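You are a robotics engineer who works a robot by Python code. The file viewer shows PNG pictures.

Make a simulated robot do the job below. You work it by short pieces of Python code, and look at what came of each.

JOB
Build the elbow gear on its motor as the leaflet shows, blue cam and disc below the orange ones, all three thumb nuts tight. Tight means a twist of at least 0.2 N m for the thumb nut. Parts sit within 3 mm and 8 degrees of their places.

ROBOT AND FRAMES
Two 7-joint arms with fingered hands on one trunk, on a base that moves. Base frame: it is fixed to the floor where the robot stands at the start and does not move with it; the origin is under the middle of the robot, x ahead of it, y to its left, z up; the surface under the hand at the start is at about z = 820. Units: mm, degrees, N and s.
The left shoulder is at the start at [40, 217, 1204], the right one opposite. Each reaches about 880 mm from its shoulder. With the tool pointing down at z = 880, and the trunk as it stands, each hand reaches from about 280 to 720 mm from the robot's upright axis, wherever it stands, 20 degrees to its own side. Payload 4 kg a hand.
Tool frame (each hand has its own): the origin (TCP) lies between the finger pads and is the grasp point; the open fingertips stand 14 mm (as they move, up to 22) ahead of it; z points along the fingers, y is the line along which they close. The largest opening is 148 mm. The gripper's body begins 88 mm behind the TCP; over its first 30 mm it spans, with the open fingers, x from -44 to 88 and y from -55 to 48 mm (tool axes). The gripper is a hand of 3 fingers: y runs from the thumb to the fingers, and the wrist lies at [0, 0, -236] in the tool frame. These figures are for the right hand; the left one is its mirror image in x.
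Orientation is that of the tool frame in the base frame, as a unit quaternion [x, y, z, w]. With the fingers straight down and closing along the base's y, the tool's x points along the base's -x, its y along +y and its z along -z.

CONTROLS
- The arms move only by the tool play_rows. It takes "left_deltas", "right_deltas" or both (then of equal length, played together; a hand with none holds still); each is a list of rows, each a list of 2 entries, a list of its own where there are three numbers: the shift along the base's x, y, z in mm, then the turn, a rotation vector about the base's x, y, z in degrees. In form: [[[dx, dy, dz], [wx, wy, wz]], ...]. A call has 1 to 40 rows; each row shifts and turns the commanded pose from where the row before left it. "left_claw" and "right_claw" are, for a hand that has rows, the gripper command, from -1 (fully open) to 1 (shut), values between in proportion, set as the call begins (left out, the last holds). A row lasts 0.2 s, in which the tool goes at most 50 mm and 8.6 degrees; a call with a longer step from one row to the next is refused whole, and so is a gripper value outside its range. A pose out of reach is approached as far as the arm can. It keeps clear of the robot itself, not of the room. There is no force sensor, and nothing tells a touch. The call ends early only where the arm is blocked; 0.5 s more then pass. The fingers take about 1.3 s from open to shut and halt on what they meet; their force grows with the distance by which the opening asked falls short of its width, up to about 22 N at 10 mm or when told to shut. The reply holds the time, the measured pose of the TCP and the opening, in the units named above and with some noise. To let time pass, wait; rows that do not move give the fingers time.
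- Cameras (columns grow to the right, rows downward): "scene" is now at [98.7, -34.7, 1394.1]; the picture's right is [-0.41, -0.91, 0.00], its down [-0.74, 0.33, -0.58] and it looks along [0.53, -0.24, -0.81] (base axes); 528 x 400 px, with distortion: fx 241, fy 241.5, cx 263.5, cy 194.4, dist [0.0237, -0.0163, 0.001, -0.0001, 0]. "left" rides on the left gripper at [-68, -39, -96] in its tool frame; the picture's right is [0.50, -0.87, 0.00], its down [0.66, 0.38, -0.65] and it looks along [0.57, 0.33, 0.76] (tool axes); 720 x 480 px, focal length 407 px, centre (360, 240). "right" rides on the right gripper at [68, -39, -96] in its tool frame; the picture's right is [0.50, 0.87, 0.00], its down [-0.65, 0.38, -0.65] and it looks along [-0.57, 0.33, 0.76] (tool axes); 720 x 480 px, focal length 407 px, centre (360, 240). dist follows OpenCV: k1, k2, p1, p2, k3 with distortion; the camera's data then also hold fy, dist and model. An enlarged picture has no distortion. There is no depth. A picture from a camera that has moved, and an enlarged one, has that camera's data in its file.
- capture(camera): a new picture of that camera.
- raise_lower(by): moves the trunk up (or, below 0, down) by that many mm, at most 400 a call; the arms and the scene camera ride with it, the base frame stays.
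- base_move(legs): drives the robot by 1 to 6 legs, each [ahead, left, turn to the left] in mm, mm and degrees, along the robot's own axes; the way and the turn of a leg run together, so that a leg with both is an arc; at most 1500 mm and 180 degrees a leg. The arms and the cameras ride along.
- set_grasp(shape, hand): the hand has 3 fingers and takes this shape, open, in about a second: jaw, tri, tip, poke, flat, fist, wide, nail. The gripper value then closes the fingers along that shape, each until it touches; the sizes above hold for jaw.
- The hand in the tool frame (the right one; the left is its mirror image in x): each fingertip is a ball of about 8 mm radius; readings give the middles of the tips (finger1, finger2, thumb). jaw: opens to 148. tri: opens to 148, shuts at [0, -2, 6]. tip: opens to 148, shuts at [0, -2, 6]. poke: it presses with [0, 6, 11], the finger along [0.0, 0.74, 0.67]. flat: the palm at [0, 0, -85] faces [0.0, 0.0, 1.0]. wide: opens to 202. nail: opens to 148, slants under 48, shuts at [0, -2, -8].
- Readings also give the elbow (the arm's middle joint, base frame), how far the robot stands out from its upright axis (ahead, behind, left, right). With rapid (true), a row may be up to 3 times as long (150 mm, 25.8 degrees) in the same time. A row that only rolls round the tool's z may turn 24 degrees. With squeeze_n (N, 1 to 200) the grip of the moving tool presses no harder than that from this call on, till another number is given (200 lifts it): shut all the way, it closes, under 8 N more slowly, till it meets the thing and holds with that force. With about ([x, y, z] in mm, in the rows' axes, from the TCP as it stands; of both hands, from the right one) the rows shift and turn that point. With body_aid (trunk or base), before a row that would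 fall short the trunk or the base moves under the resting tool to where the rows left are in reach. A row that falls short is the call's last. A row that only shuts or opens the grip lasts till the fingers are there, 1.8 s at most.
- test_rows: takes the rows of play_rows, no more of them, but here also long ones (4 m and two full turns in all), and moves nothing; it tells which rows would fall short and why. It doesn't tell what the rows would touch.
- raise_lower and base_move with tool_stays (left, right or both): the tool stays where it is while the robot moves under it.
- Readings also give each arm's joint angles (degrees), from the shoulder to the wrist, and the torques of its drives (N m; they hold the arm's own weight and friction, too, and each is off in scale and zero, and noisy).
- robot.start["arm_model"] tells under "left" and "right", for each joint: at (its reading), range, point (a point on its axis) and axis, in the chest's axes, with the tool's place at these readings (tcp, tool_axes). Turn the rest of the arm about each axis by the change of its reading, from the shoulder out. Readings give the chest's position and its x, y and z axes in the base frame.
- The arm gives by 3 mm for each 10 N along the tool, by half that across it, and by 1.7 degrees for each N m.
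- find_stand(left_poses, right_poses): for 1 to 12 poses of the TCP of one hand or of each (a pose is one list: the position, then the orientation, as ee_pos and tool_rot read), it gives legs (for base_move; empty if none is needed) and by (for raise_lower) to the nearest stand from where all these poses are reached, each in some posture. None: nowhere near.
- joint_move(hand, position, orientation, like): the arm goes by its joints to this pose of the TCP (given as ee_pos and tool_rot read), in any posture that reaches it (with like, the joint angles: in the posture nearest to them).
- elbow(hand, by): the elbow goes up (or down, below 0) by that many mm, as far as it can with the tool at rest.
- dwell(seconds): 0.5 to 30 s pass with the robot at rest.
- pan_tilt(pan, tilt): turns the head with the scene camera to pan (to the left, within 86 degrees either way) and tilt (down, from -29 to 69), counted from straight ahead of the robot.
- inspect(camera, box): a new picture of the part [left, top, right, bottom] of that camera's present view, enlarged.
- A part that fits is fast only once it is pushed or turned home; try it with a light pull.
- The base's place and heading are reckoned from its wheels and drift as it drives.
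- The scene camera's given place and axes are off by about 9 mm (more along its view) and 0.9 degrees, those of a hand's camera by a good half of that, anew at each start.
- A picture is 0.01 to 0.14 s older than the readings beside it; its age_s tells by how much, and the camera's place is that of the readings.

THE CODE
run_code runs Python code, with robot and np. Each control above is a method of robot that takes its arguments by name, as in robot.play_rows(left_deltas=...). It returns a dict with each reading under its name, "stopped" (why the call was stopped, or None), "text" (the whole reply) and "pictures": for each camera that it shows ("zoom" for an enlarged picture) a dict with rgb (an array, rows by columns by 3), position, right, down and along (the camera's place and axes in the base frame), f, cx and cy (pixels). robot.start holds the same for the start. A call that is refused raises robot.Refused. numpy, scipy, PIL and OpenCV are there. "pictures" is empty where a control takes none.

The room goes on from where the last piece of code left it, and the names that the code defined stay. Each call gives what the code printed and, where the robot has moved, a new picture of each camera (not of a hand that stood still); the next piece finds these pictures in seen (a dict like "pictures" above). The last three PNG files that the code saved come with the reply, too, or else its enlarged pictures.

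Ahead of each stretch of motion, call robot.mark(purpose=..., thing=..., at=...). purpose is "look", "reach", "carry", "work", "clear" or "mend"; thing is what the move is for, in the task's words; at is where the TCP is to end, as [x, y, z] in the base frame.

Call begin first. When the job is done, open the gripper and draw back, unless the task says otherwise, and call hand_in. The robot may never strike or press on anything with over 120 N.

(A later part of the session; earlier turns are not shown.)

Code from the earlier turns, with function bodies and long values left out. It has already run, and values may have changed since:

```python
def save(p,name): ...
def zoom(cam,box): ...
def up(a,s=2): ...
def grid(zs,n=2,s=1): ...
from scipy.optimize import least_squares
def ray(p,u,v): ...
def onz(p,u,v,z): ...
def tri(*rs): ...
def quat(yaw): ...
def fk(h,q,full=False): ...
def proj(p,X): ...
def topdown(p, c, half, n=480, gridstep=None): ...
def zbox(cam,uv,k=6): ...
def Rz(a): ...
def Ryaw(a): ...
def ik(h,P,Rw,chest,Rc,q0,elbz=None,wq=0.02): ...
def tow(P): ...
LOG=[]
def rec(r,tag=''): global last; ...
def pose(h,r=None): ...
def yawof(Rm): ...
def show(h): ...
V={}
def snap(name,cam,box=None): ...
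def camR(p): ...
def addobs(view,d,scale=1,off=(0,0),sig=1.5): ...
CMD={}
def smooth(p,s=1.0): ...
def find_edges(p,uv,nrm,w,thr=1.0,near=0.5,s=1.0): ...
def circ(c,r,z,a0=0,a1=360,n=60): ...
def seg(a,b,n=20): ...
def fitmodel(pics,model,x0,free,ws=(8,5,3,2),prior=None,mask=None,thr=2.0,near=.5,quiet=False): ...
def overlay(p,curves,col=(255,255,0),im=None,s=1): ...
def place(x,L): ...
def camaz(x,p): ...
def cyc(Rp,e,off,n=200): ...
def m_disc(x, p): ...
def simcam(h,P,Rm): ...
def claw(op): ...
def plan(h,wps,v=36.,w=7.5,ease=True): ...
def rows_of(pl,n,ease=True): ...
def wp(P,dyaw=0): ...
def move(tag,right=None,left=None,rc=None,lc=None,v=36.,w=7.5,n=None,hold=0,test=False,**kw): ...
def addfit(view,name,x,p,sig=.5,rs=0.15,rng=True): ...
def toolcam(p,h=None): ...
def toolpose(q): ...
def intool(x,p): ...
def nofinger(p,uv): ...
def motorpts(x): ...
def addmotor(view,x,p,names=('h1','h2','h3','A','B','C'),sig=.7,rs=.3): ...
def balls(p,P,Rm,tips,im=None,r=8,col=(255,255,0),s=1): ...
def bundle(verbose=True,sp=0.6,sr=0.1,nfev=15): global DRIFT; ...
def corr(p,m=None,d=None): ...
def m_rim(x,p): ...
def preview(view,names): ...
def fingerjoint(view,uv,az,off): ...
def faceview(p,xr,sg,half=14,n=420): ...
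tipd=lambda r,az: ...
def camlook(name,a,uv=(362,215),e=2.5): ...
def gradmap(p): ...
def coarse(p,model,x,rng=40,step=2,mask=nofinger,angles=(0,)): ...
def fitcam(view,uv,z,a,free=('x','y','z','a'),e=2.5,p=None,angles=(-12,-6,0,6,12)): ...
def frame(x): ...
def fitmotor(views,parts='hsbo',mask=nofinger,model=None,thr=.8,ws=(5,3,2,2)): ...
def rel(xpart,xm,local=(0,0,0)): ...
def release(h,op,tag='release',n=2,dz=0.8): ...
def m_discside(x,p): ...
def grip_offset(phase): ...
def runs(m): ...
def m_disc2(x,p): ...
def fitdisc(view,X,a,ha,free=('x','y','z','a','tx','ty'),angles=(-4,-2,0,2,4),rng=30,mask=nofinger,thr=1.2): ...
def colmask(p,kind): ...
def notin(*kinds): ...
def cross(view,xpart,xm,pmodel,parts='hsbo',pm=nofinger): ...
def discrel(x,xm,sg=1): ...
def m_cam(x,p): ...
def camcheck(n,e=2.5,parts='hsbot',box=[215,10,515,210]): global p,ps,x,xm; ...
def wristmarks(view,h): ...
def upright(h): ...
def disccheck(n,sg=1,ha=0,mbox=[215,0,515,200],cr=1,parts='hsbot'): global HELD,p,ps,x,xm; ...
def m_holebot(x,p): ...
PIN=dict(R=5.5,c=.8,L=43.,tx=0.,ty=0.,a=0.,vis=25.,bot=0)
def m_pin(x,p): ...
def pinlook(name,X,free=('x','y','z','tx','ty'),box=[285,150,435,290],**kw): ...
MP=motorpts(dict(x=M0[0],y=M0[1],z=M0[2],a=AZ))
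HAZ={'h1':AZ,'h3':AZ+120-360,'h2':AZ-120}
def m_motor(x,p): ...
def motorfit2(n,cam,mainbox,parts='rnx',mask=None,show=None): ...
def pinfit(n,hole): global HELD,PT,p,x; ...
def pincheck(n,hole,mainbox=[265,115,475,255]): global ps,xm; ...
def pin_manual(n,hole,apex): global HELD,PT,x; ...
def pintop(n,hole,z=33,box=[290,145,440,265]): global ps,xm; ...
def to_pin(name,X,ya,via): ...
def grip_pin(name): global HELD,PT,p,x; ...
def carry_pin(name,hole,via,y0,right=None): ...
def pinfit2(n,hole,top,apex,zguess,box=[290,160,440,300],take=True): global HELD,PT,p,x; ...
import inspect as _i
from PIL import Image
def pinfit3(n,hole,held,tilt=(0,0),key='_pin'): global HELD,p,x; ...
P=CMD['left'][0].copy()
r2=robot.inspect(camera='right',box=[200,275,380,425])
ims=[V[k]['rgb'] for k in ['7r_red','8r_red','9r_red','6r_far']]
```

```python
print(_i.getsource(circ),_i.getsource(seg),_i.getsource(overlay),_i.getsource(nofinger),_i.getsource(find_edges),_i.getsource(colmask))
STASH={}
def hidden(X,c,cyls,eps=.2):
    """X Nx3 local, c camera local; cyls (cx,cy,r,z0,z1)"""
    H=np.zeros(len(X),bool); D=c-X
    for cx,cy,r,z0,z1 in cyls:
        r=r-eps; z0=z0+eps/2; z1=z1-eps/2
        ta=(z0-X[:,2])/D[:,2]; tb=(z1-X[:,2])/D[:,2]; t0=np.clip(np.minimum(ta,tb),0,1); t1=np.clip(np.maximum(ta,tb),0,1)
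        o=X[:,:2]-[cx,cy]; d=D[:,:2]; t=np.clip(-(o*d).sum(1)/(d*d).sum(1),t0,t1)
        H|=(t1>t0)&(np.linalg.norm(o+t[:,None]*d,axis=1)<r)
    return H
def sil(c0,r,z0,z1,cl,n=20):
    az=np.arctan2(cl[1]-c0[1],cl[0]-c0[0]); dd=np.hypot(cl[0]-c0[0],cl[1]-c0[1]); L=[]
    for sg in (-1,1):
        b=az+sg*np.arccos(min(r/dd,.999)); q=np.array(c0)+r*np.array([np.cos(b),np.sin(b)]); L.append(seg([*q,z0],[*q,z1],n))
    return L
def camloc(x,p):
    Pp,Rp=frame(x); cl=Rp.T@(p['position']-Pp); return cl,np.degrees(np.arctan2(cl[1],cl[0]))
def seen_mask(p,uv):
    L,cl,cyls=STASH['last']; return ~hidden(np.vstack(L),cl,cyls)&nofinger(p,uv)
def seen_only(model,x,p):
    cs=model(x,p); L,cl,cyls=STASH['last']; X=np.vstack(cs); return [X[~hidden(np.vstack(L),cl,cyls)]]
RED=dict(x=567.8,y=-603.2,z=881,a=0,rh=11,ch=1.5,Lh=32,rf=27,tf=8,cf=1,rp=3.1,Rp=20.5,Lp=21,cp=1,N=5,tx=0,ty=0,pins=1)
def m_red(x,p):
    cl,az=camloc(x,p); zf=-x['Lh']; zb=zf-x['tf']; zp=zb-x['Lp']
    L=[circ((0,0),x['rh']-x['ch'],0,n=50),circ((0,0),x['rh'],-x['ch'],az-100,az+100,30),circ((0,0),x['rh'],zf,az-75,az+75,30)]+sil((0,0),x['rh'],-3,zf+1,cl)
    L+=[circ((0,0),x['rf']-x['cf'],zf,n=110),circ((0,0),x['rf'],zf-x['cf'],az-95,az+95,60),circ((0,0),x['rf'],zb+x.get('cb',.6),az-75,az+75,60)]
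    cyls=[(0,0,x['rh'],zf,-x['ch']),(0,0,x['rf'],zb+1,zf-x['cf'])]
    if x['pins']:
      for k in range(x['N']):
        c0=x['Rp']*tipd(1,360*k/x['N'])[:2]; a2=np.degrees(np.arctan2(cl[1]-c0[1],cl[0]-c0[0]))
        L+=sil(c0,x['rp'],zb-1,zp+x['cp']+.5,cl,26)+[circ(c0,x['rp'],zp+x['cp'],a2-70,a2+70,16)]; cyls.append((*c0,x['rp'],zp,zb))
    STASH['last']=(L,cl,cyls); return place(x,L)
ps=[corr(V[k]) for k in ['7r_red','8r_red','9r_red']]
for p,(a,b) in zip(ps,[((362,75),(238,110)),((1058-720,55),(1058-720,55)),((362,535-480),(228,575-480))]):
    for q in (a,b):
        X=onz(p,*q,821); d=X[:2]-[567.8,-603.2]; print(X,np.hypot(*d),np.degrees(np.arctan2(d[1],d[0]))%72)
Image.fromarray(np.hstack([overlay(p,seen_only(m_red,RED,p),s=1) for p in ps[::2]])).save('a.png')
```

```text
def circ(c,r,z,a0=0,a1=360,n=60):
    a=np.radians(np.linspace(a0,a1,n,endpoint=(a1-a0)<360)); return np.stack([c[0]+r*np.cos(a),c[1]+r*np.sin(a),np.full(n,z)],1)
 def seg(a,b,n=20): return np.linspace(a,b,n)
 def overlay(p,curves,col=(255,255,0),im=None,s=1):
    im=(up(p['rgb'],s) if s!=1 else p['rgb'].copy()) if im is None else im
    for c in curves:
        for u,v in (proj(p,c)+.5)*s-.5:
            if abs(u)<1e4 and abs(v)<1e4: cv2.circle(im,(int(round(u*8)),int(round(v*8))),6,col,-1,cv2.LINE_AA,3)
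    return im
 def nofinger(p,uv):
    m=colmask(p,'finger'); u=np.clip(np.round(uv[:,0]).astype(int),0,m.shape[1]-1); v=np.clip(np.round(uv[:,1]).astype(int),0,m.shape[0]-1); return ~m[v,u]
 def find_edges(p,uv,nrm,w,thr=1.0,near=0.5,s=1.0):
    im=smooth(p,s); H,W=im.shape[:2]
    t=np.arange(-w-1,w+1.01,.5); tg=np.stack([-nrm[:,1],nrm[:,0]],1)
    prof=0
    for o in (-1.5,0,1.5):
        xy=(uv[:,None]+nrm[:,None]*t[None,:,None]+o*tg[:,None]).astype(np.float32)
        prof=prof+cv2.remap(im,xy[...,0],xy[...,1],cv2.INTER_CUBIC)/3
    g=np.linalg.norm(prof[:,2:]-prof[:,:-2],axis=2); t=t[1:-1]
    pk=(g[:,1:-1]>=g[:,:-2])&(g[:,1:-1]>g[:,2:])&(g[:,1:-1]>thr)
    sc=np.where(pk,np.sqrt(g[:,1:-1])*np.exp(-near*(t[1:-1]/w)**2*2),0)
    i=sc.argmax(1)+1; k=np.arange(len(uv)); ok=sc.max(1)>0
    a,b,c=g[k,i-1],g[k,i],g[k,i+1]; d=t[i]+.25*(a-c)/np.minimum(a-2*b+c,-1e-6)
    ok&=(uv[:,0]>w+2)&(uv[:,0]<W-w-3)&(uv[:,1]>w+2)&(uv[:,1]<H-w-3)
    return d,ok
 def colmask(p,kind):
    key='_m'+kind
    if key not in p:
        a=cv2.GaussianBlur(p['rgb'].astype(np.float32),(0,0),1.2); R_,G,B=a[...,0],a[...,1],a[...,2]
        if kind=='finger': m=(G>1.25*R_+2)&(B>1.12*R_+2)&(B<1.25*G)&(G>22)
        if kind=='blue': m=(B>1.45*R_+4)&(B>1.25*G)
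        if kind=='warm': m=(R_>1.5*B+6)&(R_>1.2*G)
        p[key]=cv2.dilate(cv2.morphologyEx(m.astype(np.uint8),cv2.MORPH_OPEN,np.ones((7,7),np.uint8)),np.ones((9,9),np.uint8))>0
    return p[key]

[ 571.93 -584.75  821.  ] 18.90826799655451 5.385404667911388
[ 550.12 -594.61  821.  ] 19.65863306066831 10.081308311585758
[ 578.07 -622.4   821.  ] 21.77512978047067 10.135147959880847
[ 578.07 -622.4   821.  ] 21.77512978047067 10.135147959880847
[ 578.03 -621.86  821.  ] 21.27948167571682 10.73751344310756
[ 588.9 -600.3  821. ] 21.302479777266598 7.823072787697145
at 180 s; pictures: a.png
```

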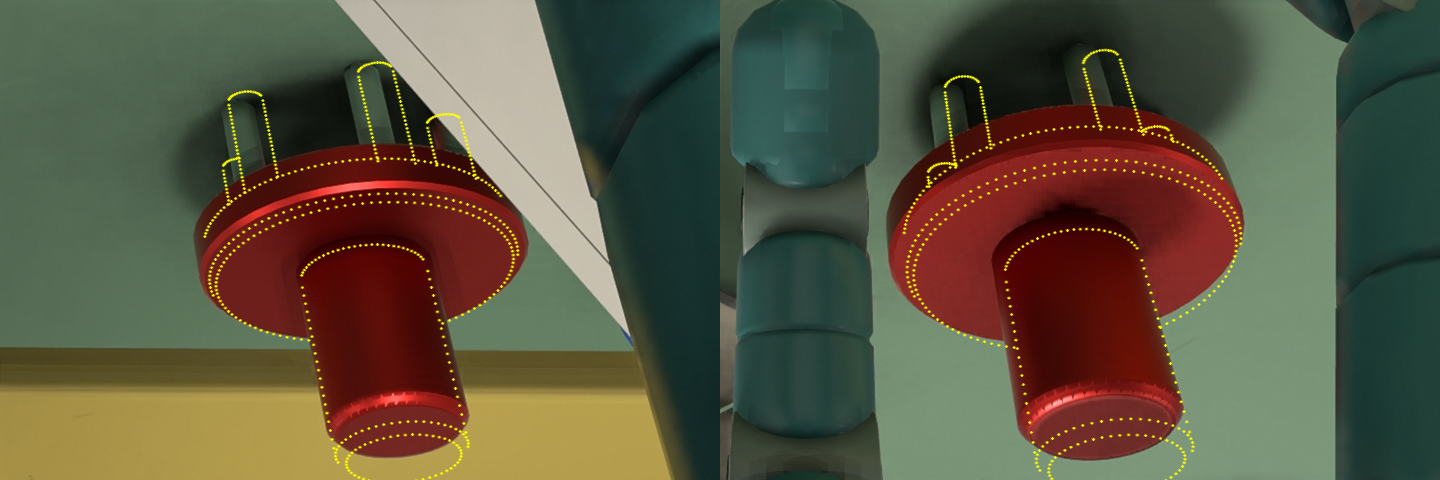

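```python
def m_red0(x,p): return m_red(dict(x,z=820+x['Lh']+x['tf']+x['Lp']),p)
outs=[];ims=[]
for p in ps:
    y=dict(RED,a=8.5,Lh=29,tf=9,Lp=18.5,rf=28,rh=11.5,z=876.5,rp=3)
    y=coarse(p,m_red0,y,rng=24,mask=None)
    y=fitmodel([p],m_red0,y,['x','y','rf','rh','Lh'],ws=(12,8,6),mask=seen_mask,thr=1,quiet=True)
    y=fitmodel([p],m_red0,y,['x','y','a','rf','rh','Lh','tf','Lp','rp','ch','cf'],ws=(6,5,4,3,2),mask=seen_mask,thr=.8,prior=dict(Lp=(18.5,3),cf=(1,.5)))
    outs.append(y); ims.append(overlay(p,seen_only(m_red0,y,p)))
Image.fromarray(np.vstack([np.hstack(ims[:2]),np.hstack([ims[2],ims[2]*0])])).save('a.png')
```

```text
x=568.02(0.02) y=-602.87(0.10) a=8.52(0.09) rf=28.90(0.03) rh=11.86(0.03) Lh=28.73(0.05) tf=8.01(0.04) Lp=19.72(0.07) rp=3.04(0.02) ch=1.28(0.05) cf=0.85(0.02) | rms 0.40 n 483/720
x=569.03(0.05) y=-603.36(0.05) a=8.32(0.11) rf=28.99(0.03) rh=11.96(0.02) Lh=28.78(0.05) tf=8.17(0.06) Lp=18.73(0.09) rp=3.03(0.03) ch=1.21(0.04) cf=0.79(0.03) | rms 0.37 n 325/720
x=568.92(0.06) y=-602.97(0.04) a=8.42(0.09) rf=28.93(0.03) rh=11.90(0.02) Lh=29.05(0.04) tf=8.03(0.05) Lp=18.84(0.07) rp=3.04(0.02) ch=1.54(0.03) cf=0.80(0.02) | rms 0.34 n 457/720
at 180 s; pictures: a.png
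```

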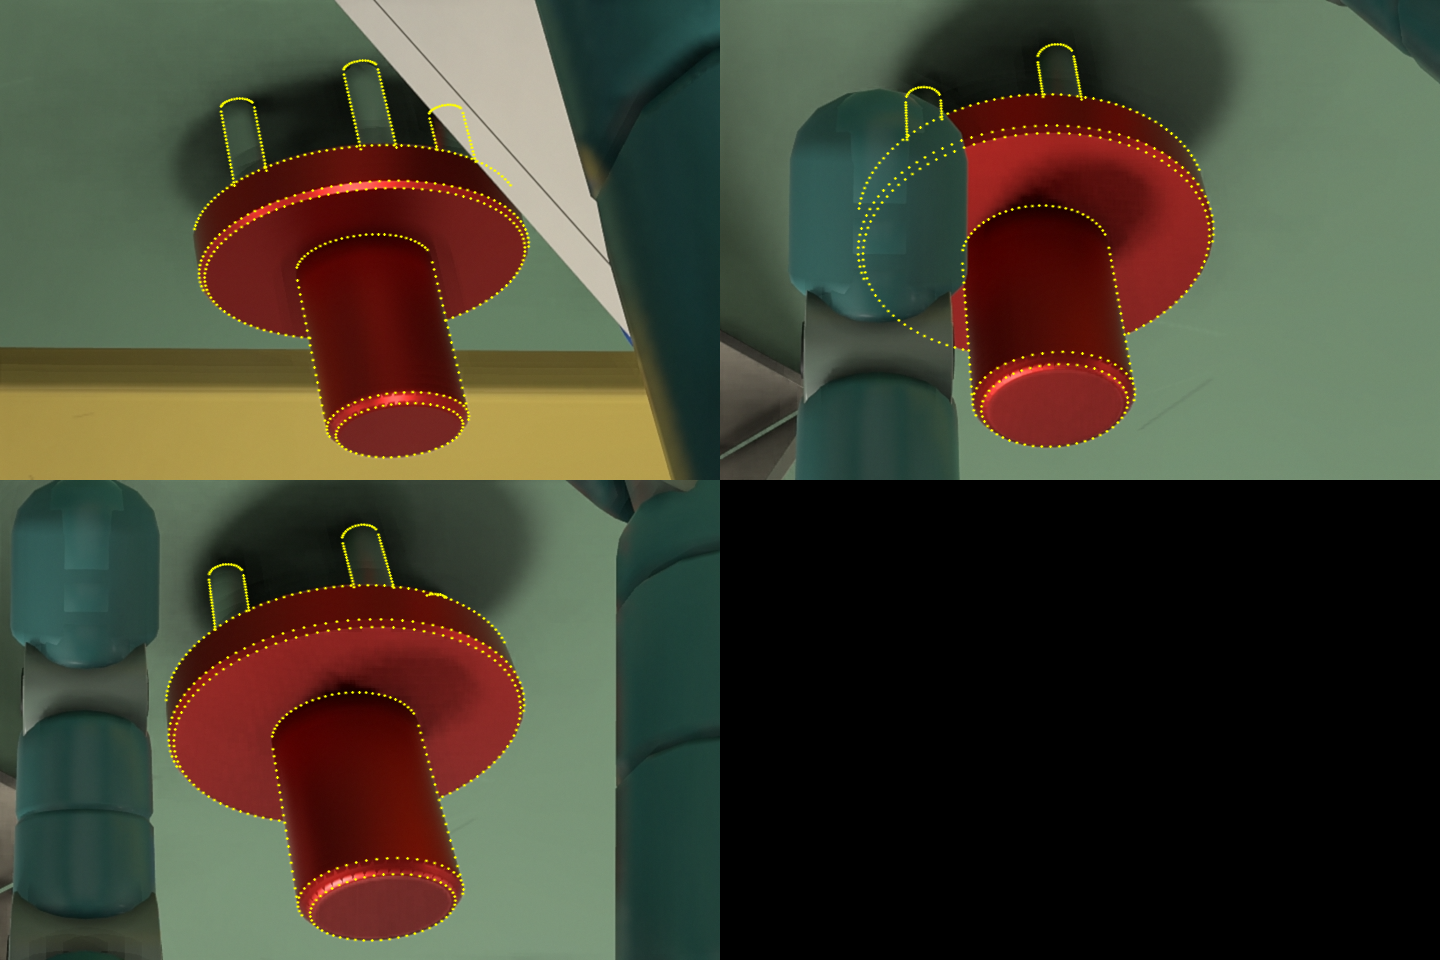

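```python
RED.update(x=568.7,y=-603.0,z=876,a=8.4,rh=11.95,Lh=29,rf=28.97,tf=8.05,Lp=18.95,rp=3.03,ch=1.4,cf=.8)
P=CMD['left'][0].copy(); T=np.array([677.8,171.8,868.3])-[-.5,2.8,2.4]
robot.mark(purpose='clear',thing='pin',at=[P[0],P[1],958])
move('up',left=[wp([P[0],P[1],950])],lc=claw(24),v=18)
Lp=[wp([P[0]+4,P[1]+8,962],-2),wp([570,-30,965],-24),wp([650,120,945],-46),wp([T[0],T[1],902],-52.7),wp(T,-52.7)]
```

```text
left [ 508.1 -165.7  952.5] yaw 52.72 z axis [-0.1  -0.05] open 23.5 q [90.2, 26.9, -92.8, 116.3, -124.7, 105.9, 26.0] elbow [507.9, 117.0, 1203.9] t 180.6
   cmd [ 508.66 -166.7   950.  ] yaw 52.70 err [-0.56  1.    2.5 ] tips [[-16.9, 10.1, 6.3], [17.2, 9.7, 5.8], [0.4, -20.0, 6.1]]
["left joints allow a turn about the tool's z of: [210.0, -170.0]"]
at 181 s; pictures: scene, left
```

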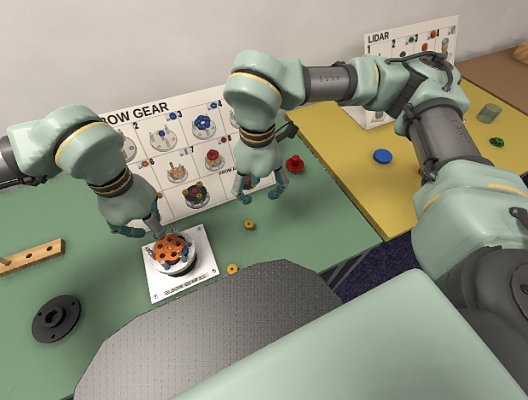

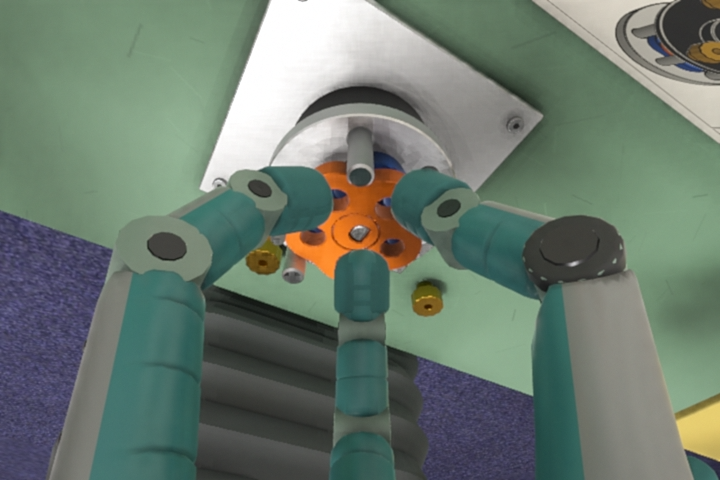

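```python
P=CMD['left'][0].copy()
Lp=[wp([P[0]+4,P[1]+8,962],-2),wp([570,-30,965],-22),wp([650,120,945],-22),wp([T[0],T[1],902],-6.7),wp(T)]
TR=np.array([568.7,-603.0,869.5])
Rp_=[wp([520,-560,965],12),wp([TR[0]-3,TR[1],925],4.4),wp([TR[0],TR[1],900]),wp(TR)]
move('t',left=Lp,right=Rp_,v=33,w=8,test=True)
robot.mark(purpose='reach',thing='pin',at=list(T))
move('to pin3, red',left=Lp,right=Rp_,v=33,w=8)
x,p=pinlook('60_l',np.array([677.8,171.8,868.3]))
Image.fromarray(overlay(p,m_pin(x,p))).save('a.png')
snap('60r','right',[250,110,480,290]); q=corr(V['60r'])
y=coarse(q,m_red,dict(RED,pins=0),rng=24)
y=fitmodel([q],m_red,y,['x','y'],ws=(6,4),mask=seen_mask,thr=1,quiet=True)
y=fitmodel([q],m_red,y,['x','y','z','tx','ty'],ws=(4,3,2),mask=seen_mask,thr=1,prior=dict(tx=(0,.5),ty=(0,.5)))
print('red in tool',intool(y,q)); yr,qr=y,q
Image.fromarray(overlay(q,seen_only(m_red,dict(y,pins=1),q))).save('b.png')
```

```text
15 every row is in reach
left fingertips at the last pose, as now bent (base frame): [[694.0, 181.0, 863.0], [660.0, 180.0, 863.0], [677.0, 150.0, 863.0]]
right fingertips at the last pose, as now bent (base frame): [[553.0, -627.0, 862.0], [556.0, -576.0, 862.0], [599.0, -604.0, 862.0]]
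right [ 568.  -601.7  867.5] yaw 86.44 z axis [-0.16  0.01] open 43.9 q [77.9, 51.0, -88.5, 85.8, -126.9, 97.8, 1.6] elbow [306.8, -700.8, 1151.0] t 184.5
   cmd [ 568.7 -603.   869.5] yaw 86.40 err [-0.7  1.3 -2. ] tips [[25.2, 15.1, 5.8], [-25.4, 15.0, 6.0], [0.0, -30.4, 6.3]]
left [675.4 171.2 867.6] yaw 0.46 z axis [-0.23  0.46] open 23.7 q [88.9, 54.1, -107.5, 75.4, -111.1, 85.6, -86.2] elbow [419.6, 267.2, 1188.6] t 184.5
   cmd [678.3 169.  865.9] yaw 0.00 err [-2.9  2.2  1.7] tips [[-16.9, 10.1, 6.3], [17.2, 9.7, 5.8], [0.4, -20.0, 6.1]]
["left joints allow a turn about the tool's z of: [80.0, -280.0]", "right joints allow a turn about the tool's z of: [190.0, -180.0]"]
x=676.89(0.14) y=171.96(0.09) z=868.85(0.21) tx=-0.25(0.25) ty=-0.56(0.39) | rms 0.28 n 139/146
in tool [-2.14  1.69 -0.87]
x=568.66(0.03) y=-603.46(0.05) z=876.71(0.07) tx=0.20(0.06) ty=0.14(0.06) | rms 0.41 n 222/380
red in tool [ 1.49 -0.35 -8.8 ]
at 185 s; pictures: scene, right, left, a.png, b.png
```

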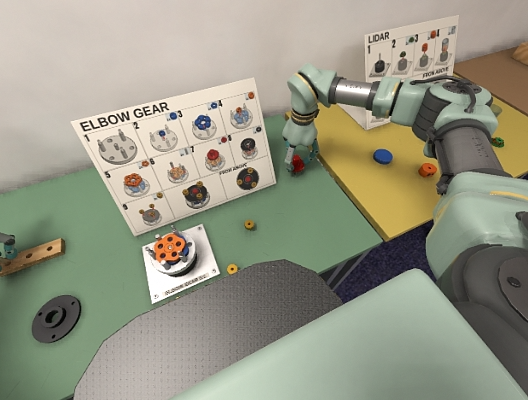

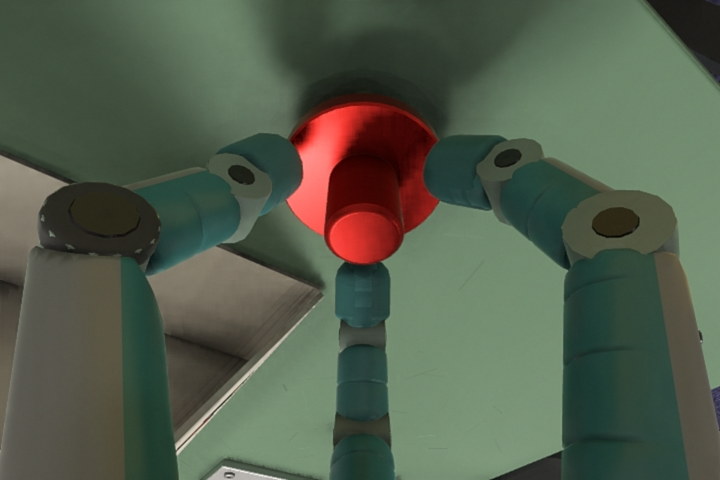

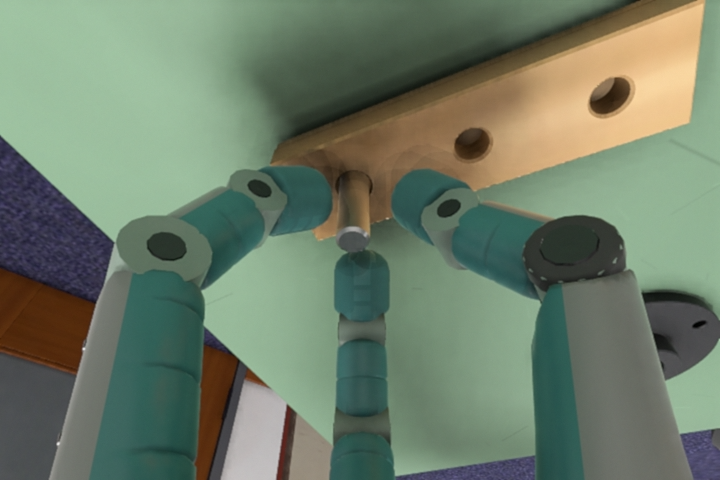

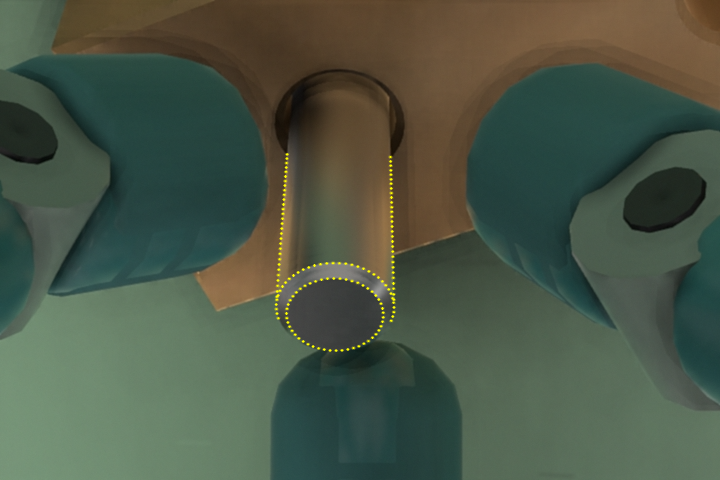

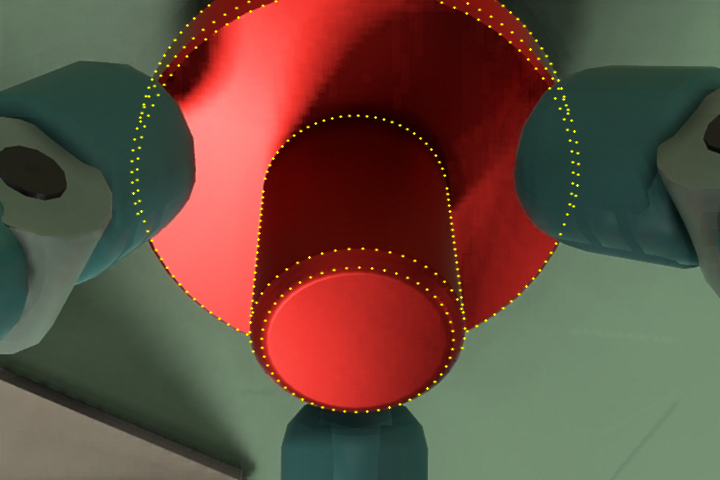

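```python
Pt,Rt=toolpose(p); d=Rt@(intool(x,p)-[.4,-.7,.2]); d[:2]*=.75
Pr,Rr=toolpose(qr); e=Rr@(intool(yr,qr)-[.3,.5,-8.5]); e[:2]*=.7
print(d,e)
robot.mark(purpose='reach',thing='pin',at=list(CMD['left'][0]+d))
move('grip pin3, red',left=[wp(CMD['left'][0]+d)],right=[wp(CMD['right'][0]+e)],n=1,hold=9,lc=1,rc=1,squeeze_n=4.5)
def heldpin(n,held=(.4,-.7,0),box=[285,150,435,290]):
    snap(n,'left',box); p=corr(V[n]); Pt,Rt=toolpose(p); X=Pt+Rt@np.array(held); x=dict(PIN,**dict(zip('xyz',X)))
    T_=lambda x,p:m_pin(x,p)[:2]
    x=coarse(p,T_,x,rng=10,step=1,mask=None); x=fitmodel([p],T_,x,['x','y','z'],ws=(5,4,3,2),thr=1.5,mask=None)
    print('in tool',intool(x,p)); Image.fromarray(overlay(p,m_pin(x,p))).save('a.png'); return x,p
x,p=heldpin('61_l')
def heldred(n,y0,box=[235,85,495,275],free=('x','y','z','tx','ty'),out='b.png'):
    snap(n,'right',box); q=corr(V[n]); y=coarse(q,m_red,dict(y0,pins=0),rng=14,step=1)
    y=fitmodel([q],m_red,y,['x','y'],ws=(6,4),mask=seen_mask,thr=1,quiet=True)
    y=fitmodel([q],m_red,y,list(free),ws=(4,3,2),mask=seen_mask,thr=1,prior=dict(tx=(0,2),ty=(0,2)))
    print('red in tool',intool(y,q)); Image.fromarray(overlay(q,seen_only(m_red,dict(y,pins=1),q))).save(out); return y,q
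yr,qr=heldred('61r',yr)
```

```text
[1.89 1.8  1.08] [ 0.54 -0.87  0.29]
right [ 569.4 -603.5  869. ] yaw 86.44 z axis [-0.16  0.01] open 20.4 q [77.9, 51.0, -88.5, 85.6, -126.9, 97.8, 1.4] elbow [307.9, -703.1, 1150.3] t 186.7
   cmd [ 569.24 -603.87  869.79] yaw 86.40 err [ 0.16  0.37 -0.79] tips [[15.1, 8.7, 6.0], [-15.8, 8.9, 5.9], [-0.3, -17.6, 5.5]]
left [678.4 171.5 868. ] yaw 0.46 z axis [-0.23  0.46] open 7.3 q [89.0, 53.8, -107.5, 74.6, -110.9, 85.8, -86.9] elbow [423.4, 267.2, 1190.0] t 186.7
   cmd [680.19 170.8  866.98] yaw 0.00 err [-1.79  0.7   1.02] tips [[-10.7, 6.4, 5.7], [7.9, 4.2, 5.8], [-0.7, -10.9, 5.9]]
["left joints allow a turn about the tool's z of: [80.0, -270.0]", "right joints allow a turn about the tool's z of: [190.0, -180.0]"]
x=682.03(0.38) y=170.35(0.20) z=871.42(0.51) | rms 0.59 n 56/86
in tool [-2.76 -1.44 -2.18]
x=568.91(0.03) y=-603.43(0.05) z=875.57(0.09) tx=0.09(0.07) ty=0.05(0.06) | rms 0.41 n 246/380
red in tool [-0.17  0.28 -8.49]
at 187 s; pictures: scene, right, left, a.png, b.png
```

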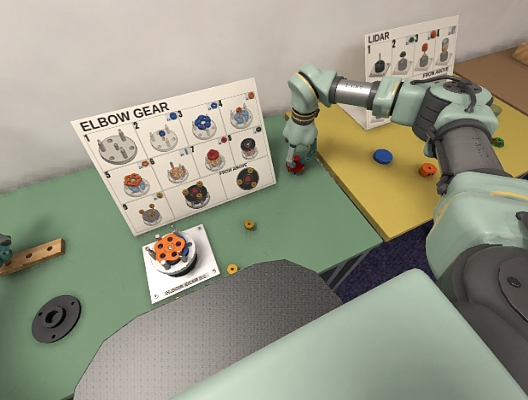

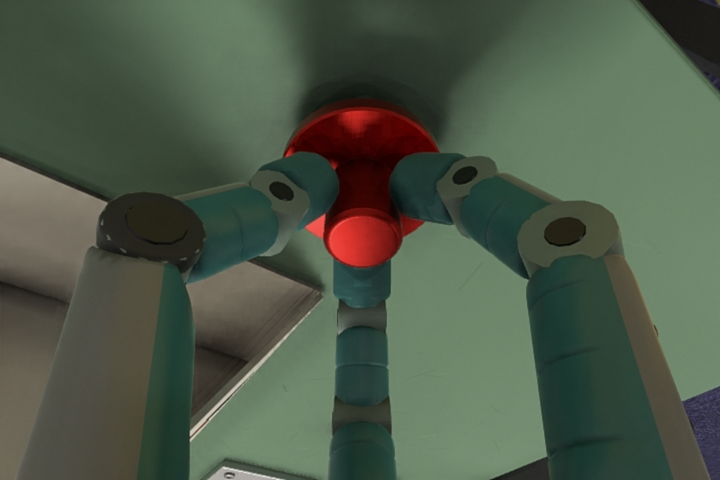

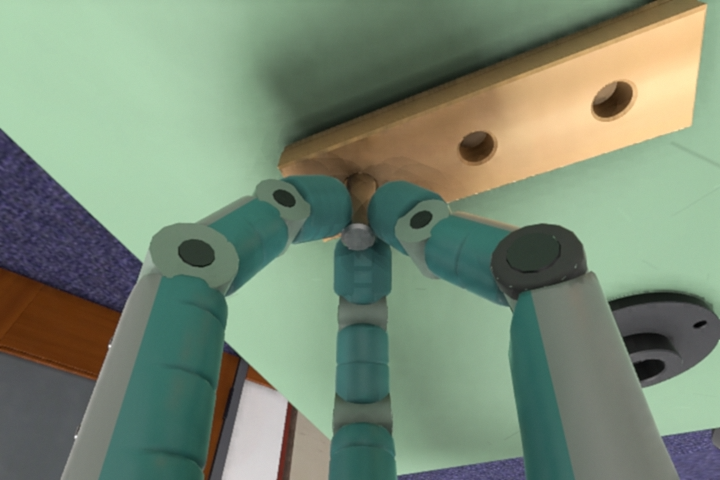

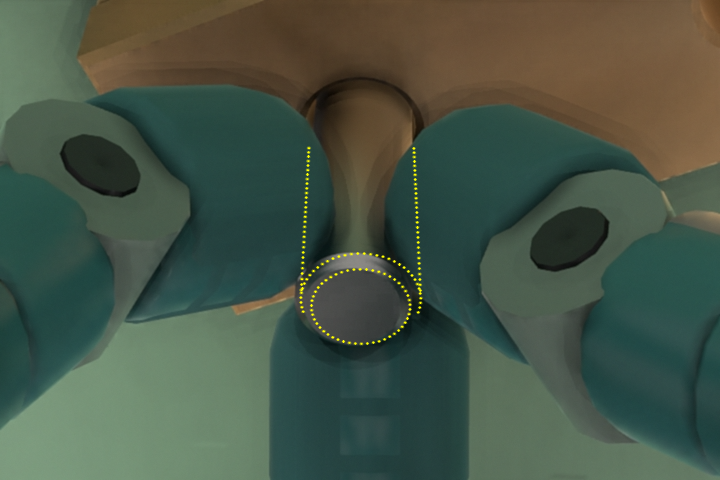

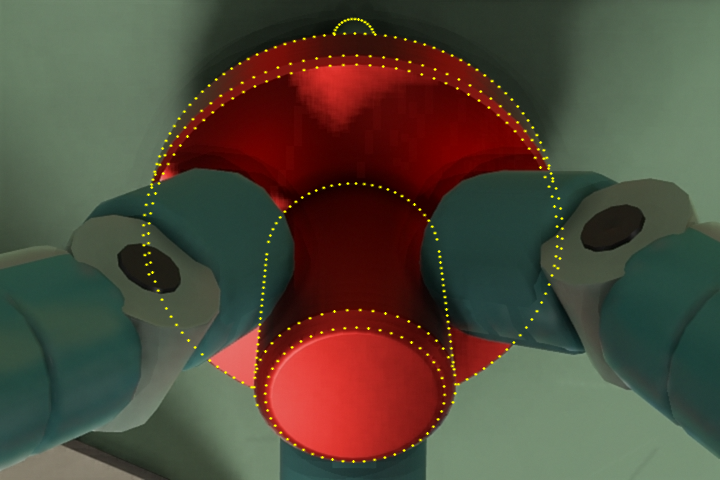

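```python
HELD=np.array([0.2,-.6,0.3]); ya=-67.3; out=tipd(1,HAZ['h1'])
tgt=MP['h1']+3.5*out+[0,0,6+44]-Ryaw(ya)@HELD-[-.7,1.5,1.5]; print(tgt); P=CMD['left'][0].copy()
path=[wp(P+[0,0,45]),wp([635,85,965],-16),wp([520,-110,987],-34),wp([tgt[0]+3,tgt[1]+10,985],-17.3),wp([tgt[0],tgt[1],968]),wp([tgt[0],tgt[1],950]),wp(tgt)]
robot.mark(purpose='carry',thing='pin',at=list(tgt))
move('lift pin3',left=[wp(P+[-1.2,0,24])],v=8)
x,p=heldpin('62_l')
move('t',left=path,v=27,w=8,test=True)
```

```text
[ 468.14 -223.7   930.39]
left [678.5 173.9 893.5] yaw 0.46 z axis [-0.12  0.46] open 7.4 q [92.1, 54.5, -107.9, 75.5, -111.2, 88.9, -88.2] elbow [419.5, 270.8, 1204.8] t 188.1
   cmd [678.99 170.8  890.98] yaw 0.00 err [-0.49  3.1   2.52] tips [[-10.7, 6.4, 5.7], [7.9, 4.2, 5.8], [-0.7, -10.9, 5.9]]
["left joints allow a turn about the tool's z of: [80.0, -270.0]"]
x=680.56(0.42) y=171.87(0.22) z=894.63(0.56) | rms 0.59 n 55/86
in tool [-1.7  -0.97 -0.94]
22 every row is in reach
left fingertips at the last pose, as now bent (base frame): [[477.0, -230.0, 928.0], [468.0, -212.0, 928.0], [457.0, -226.0, 927.0]]
at 188 s; pictures: scene, left, a.png
```

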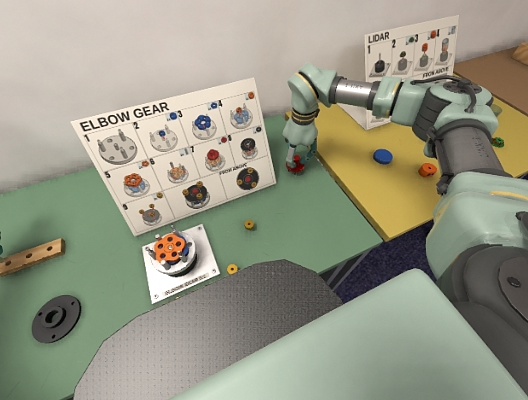

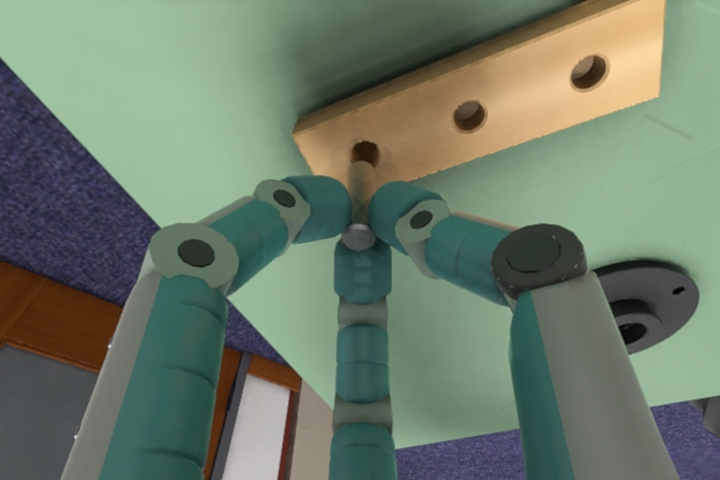

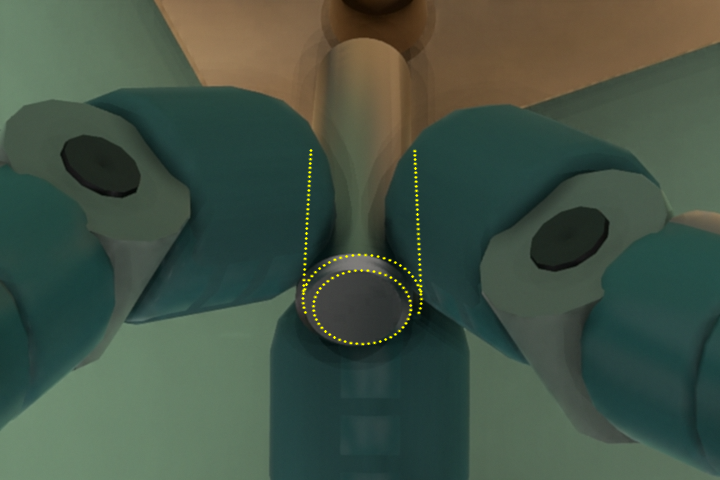

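```python
def pinhang(p,top,apex,z=0.2):
    Pt,Rt=toolpose(p); X=onz(p,*top,Pt[2]-z); x=dict(PIN,**dict(zip('xyz',X)),bot=1,v0=28,vis=41)
    def f(v):
        c=m_pin(dict(x,tx=v[0],ty=v[1]),p)[-1]; return proj(p,(c[14]+c[15])/2)[0]-apex
    v=least_squares(f,[0,0]).x; x=dict(x,tx=v[0],ty=v[1])
    x=fitmodel([p],m_pin,x,['x','y','z','tx','ty'],ws=(3,2,2),mask=lambda p,uv:nofinger(p,uv)|(uv[:,1]>apex[1]+200),thr=.7,prior=dict(z=(X[2],.1)))
    Pp,Rp=frame(x); print('top in tool',intool(x,p),'foot in tool',Rt.T@(Pp-44*Rp[:,2]-Pt))
    Image.fromarray(overlay(p,m_pin(x,p),s=2)).save('a.png'); return x,Rt.T@(Pp-44*Rp[:,2]-Pt)
x,FOOT=pinhang(p,(358,307),(361,38))
```

```text
x=679.80(0.09) y=172.80(0.06) z=893.51(0.11) tx=0.59(0.07) ty=2.13(0.09) | rms 0.58 n 142/176
top in tool [-0.94 -0.05  0.18] foot in tool [ 0.66  0.14 44.16]
at 188 s; pictures: a.png
```

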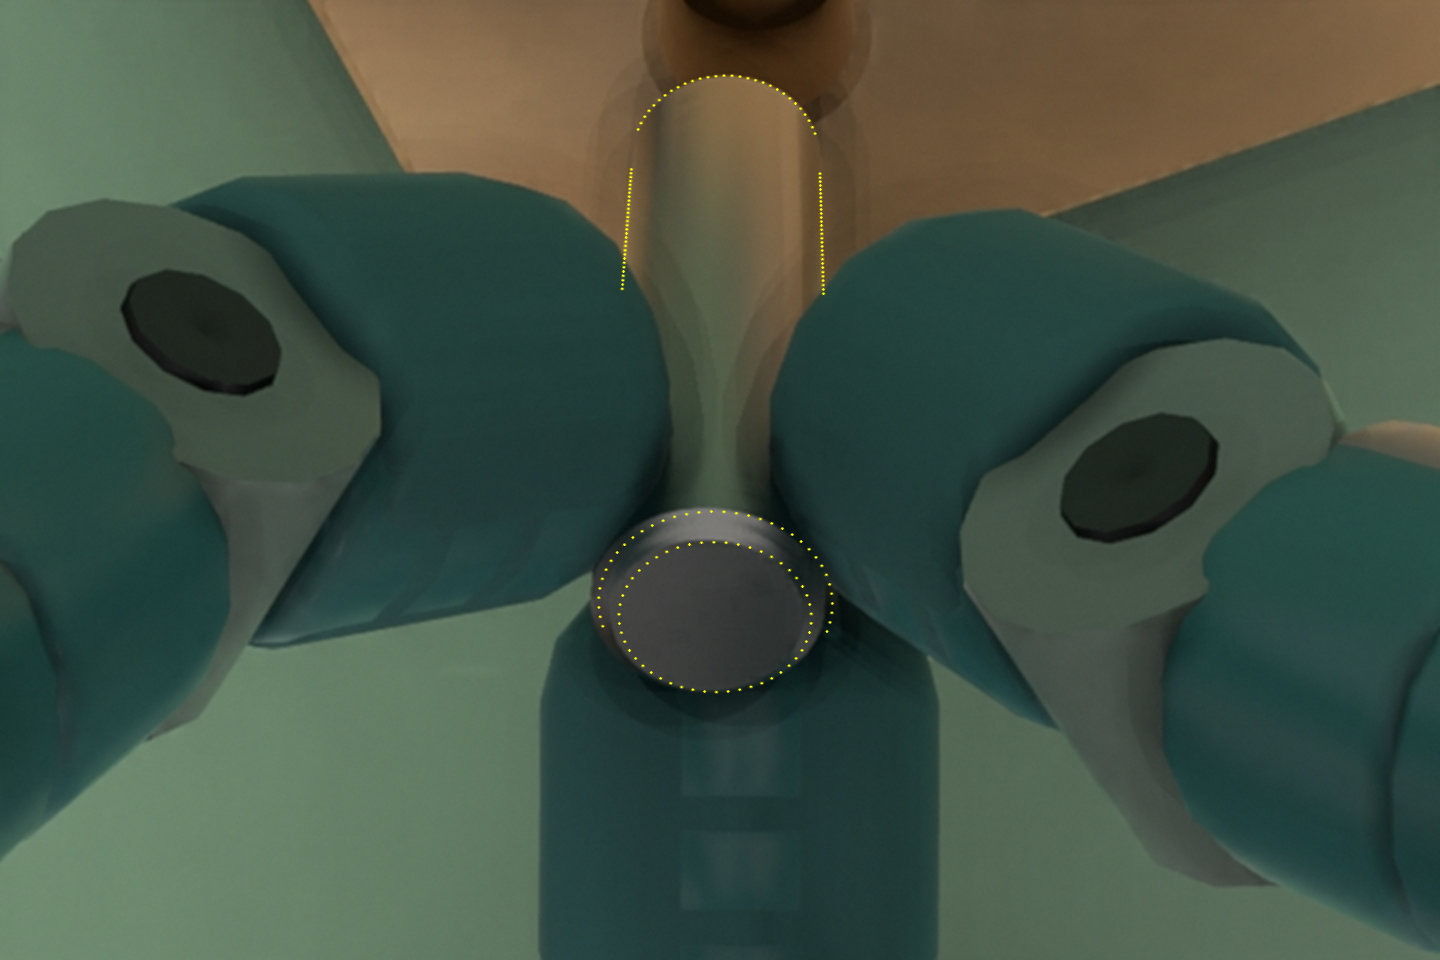

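```python
HELD=np.array([-0.94,-0.05,0.18]); u=Ryaw(ya)@(FOOT-HELD); u/=np.linalg.norm(u); rv=np.degrees(np.cross(u,[0,0,-1.]))*.9; print(rv)
tgt=MP['h1']+3.2*out+[0,0,6+44]-Ryaw(ya)@HELD-[-.7,1.5,1.5]; print(tgt); P=CMD['left'][0].copy()
path=[wp(P+[0,0,21]),wp([635,85,965],-16),wp([520,-110,987],-34),wp([tgt[0]+3,tgt[1]+10,985],-17.3),([tgt[0],tgt[1],968],rv),wp([tgt[0],tgt[1],950]),wp(tgt)]
move('carry pin3',left=path,v=27,w=8)
xm,ps=motorfit2('63','left',[265,115,475,255]); snap('63_pin','left',[285,150,435,290])
Image.fromarray(V['63_pin']['rgb']).save('b.png')
Image.fromarray(overlay(ps[0],m_motor(xm,ps[0]))).save('c.png')
```

```text
[-1.82 -0.51 -0.  ]
[ 467.23 -222.56  930.27]
left [ 464.5 -220.   930.8] yaw -67.16 z axis [ 0.51 -1.72] open 7.7 q [95.2, 17.2, -103.6, 119.0, -119.5, 90.2, -74.8] elbow [516.1, 54.5, 1229.6] t 193.8
   cmd [ 467.23 -222.56  930.27] yaw -67.30 err [-2.73  2.56  0.53] tips [[-10.7, 6.4, 5.7], [7.9, 4.2, 5.8], [-0.7, -10.9, 5.9]]
["left joints allow a turn about the tool's z of: [100.0, -280.0]"]
x=472.11(0.02) y=-181.40(0.03) z=881.67(0.09) a=262.84(0.02) tx=0.02(0.04) ty=-0.04(0.03) | rms 0.39 n 235/632
screws 2
at 194 s; pictures: scene, left, b.png, c.png
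```

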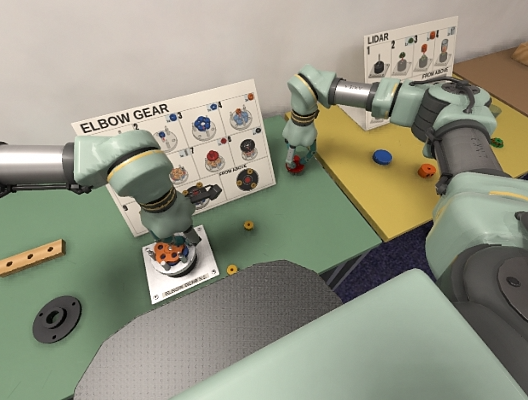

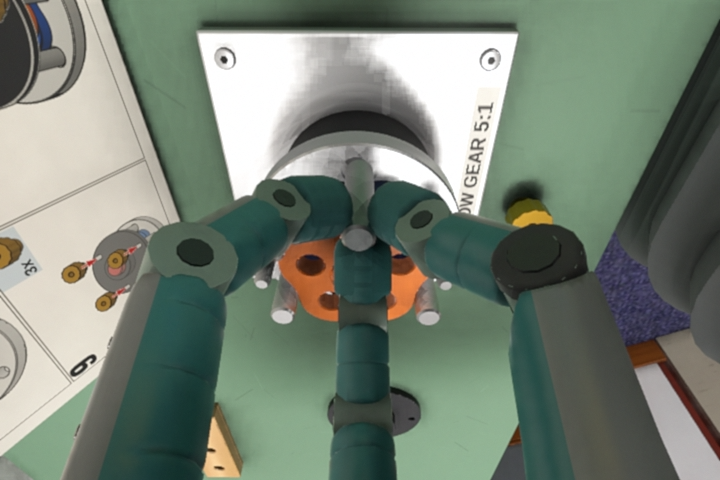

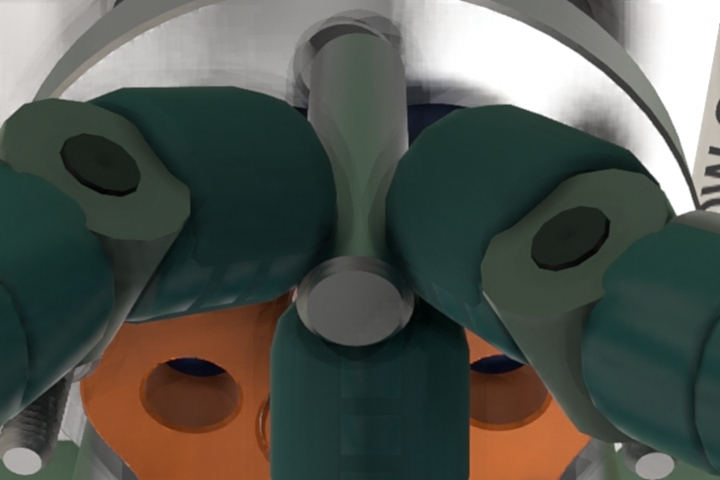

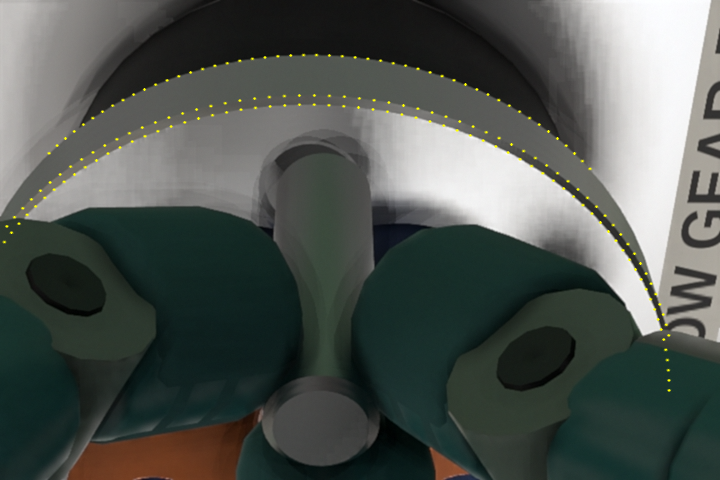

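```python
def pinoff(x,hole):
    d,a,t=rel(x,xm,(0,0,-44)); d[:2]-=38*tipd(1,HAZ[hole])[:2]; dt=rel(x,xm)[0]; dt[:2]-=38*tipd(1,HAZ[hole])[:2]
    print('bottom off',d,'top off',dt,'tilt',t,'radial',round(d@tipd(1,HAZ[hole]),2)); return d,t,dt
p=corr(V['63_pin']); x,FOOT=pinhang(p,(355,308),(357,33)); d,t,dt=pinoff(x,'h1')
```

```text
x=465.30(0.02) y=-221.76(0.07) z=931.95(0.10) tx=-0.53(0.06) ty=-0.13(0.05) | rms 0.47 n 158/176
top in tool [-1.16  0.1   0.13] foot in tool [-0.21  0.26 44.12]
bottom off [-1.98 -3.06  6.3 ] top off [-2.06 -2.63 50.29] tilt [-0.56 -0.1 ] radial 3.29
at 194 s; pictures: a.png
```

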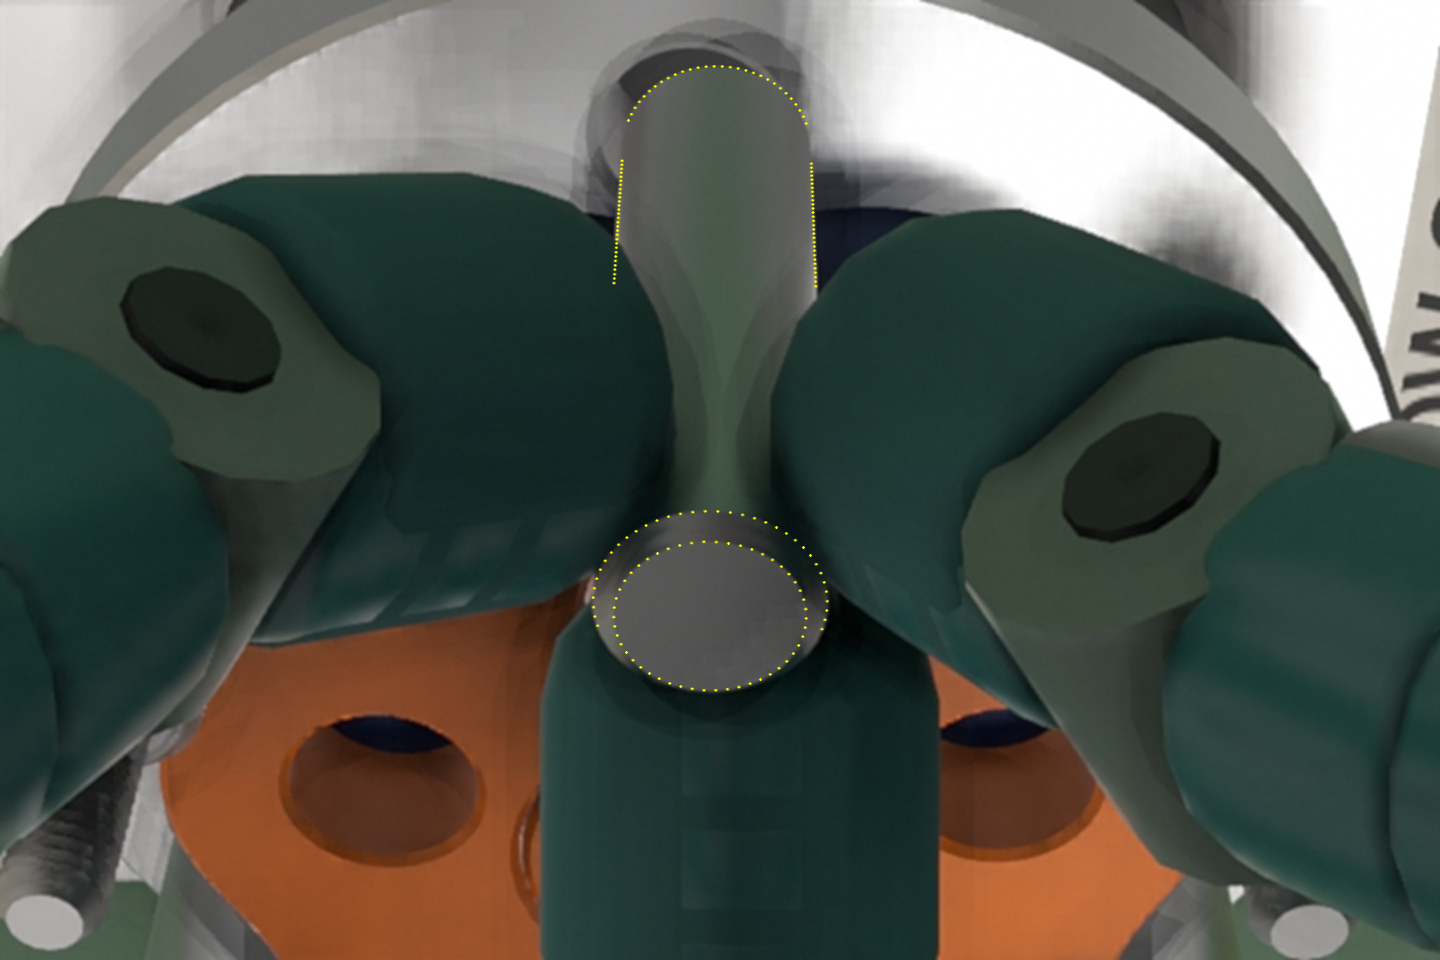

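```python
P=CMD['left'][0].copy()
move('adjust',left=[wp(P+[1.6,2.3,-4.3])],n=2)
xm,ps=motorfit2('64','left',[265,115,475,255]); snap('64_pin','left',[285,150,435,290])
p=corr(V['64_pin']); x,FOOT=pinhang(p,(355,308),(357,33)); d,t,dt=pinoff(x,'h1')
```

```text
left [ 467.2 -219.4  928.9] yaw -67.16 z axis [ 0.51 -1.72] open 7.7 q [94.9, 17.3, -103.9, 118.7, -119.7, 89.9, -75.1] elbow [518.6, 55.6, 1230.9] t 194.6
   cmd [ 468.83 -220.26  925.97] yaw -67.30 err [-1.63  0.86  2.93] tips [[-10.7, 6.4, 5.7], [7.9, 4.2, 5.8], [-0.7, -10.9, 5.9]]
["left joints allow a turn about the tool's z of: [100.0, -280.0]"]
x=472.92(0.02) y=-180.63(0.02) z=882.63(0.05) a=262.76(0.02) tx=0.05(0.02) ty=-0.06(0.03) | rms 0.44 n 267/776
screws 3
x=467.99(0.02) y=-220.27(0.07) z=929.54(0.10) tx=-0.41(0.06) ty=-0.15(0.05) | rms 0.47 n 161/176
top in tool [-1.15  0.11  0.13] foot in tool [-0.15  0.25 44.12]
bottom off [-0.03 -2.25  2.95] top off [-0.1  -1.9  46.94] tilt [-0.46 -0.09] radial 2.24
at 195 s; pictures: scene, left, a.png
```

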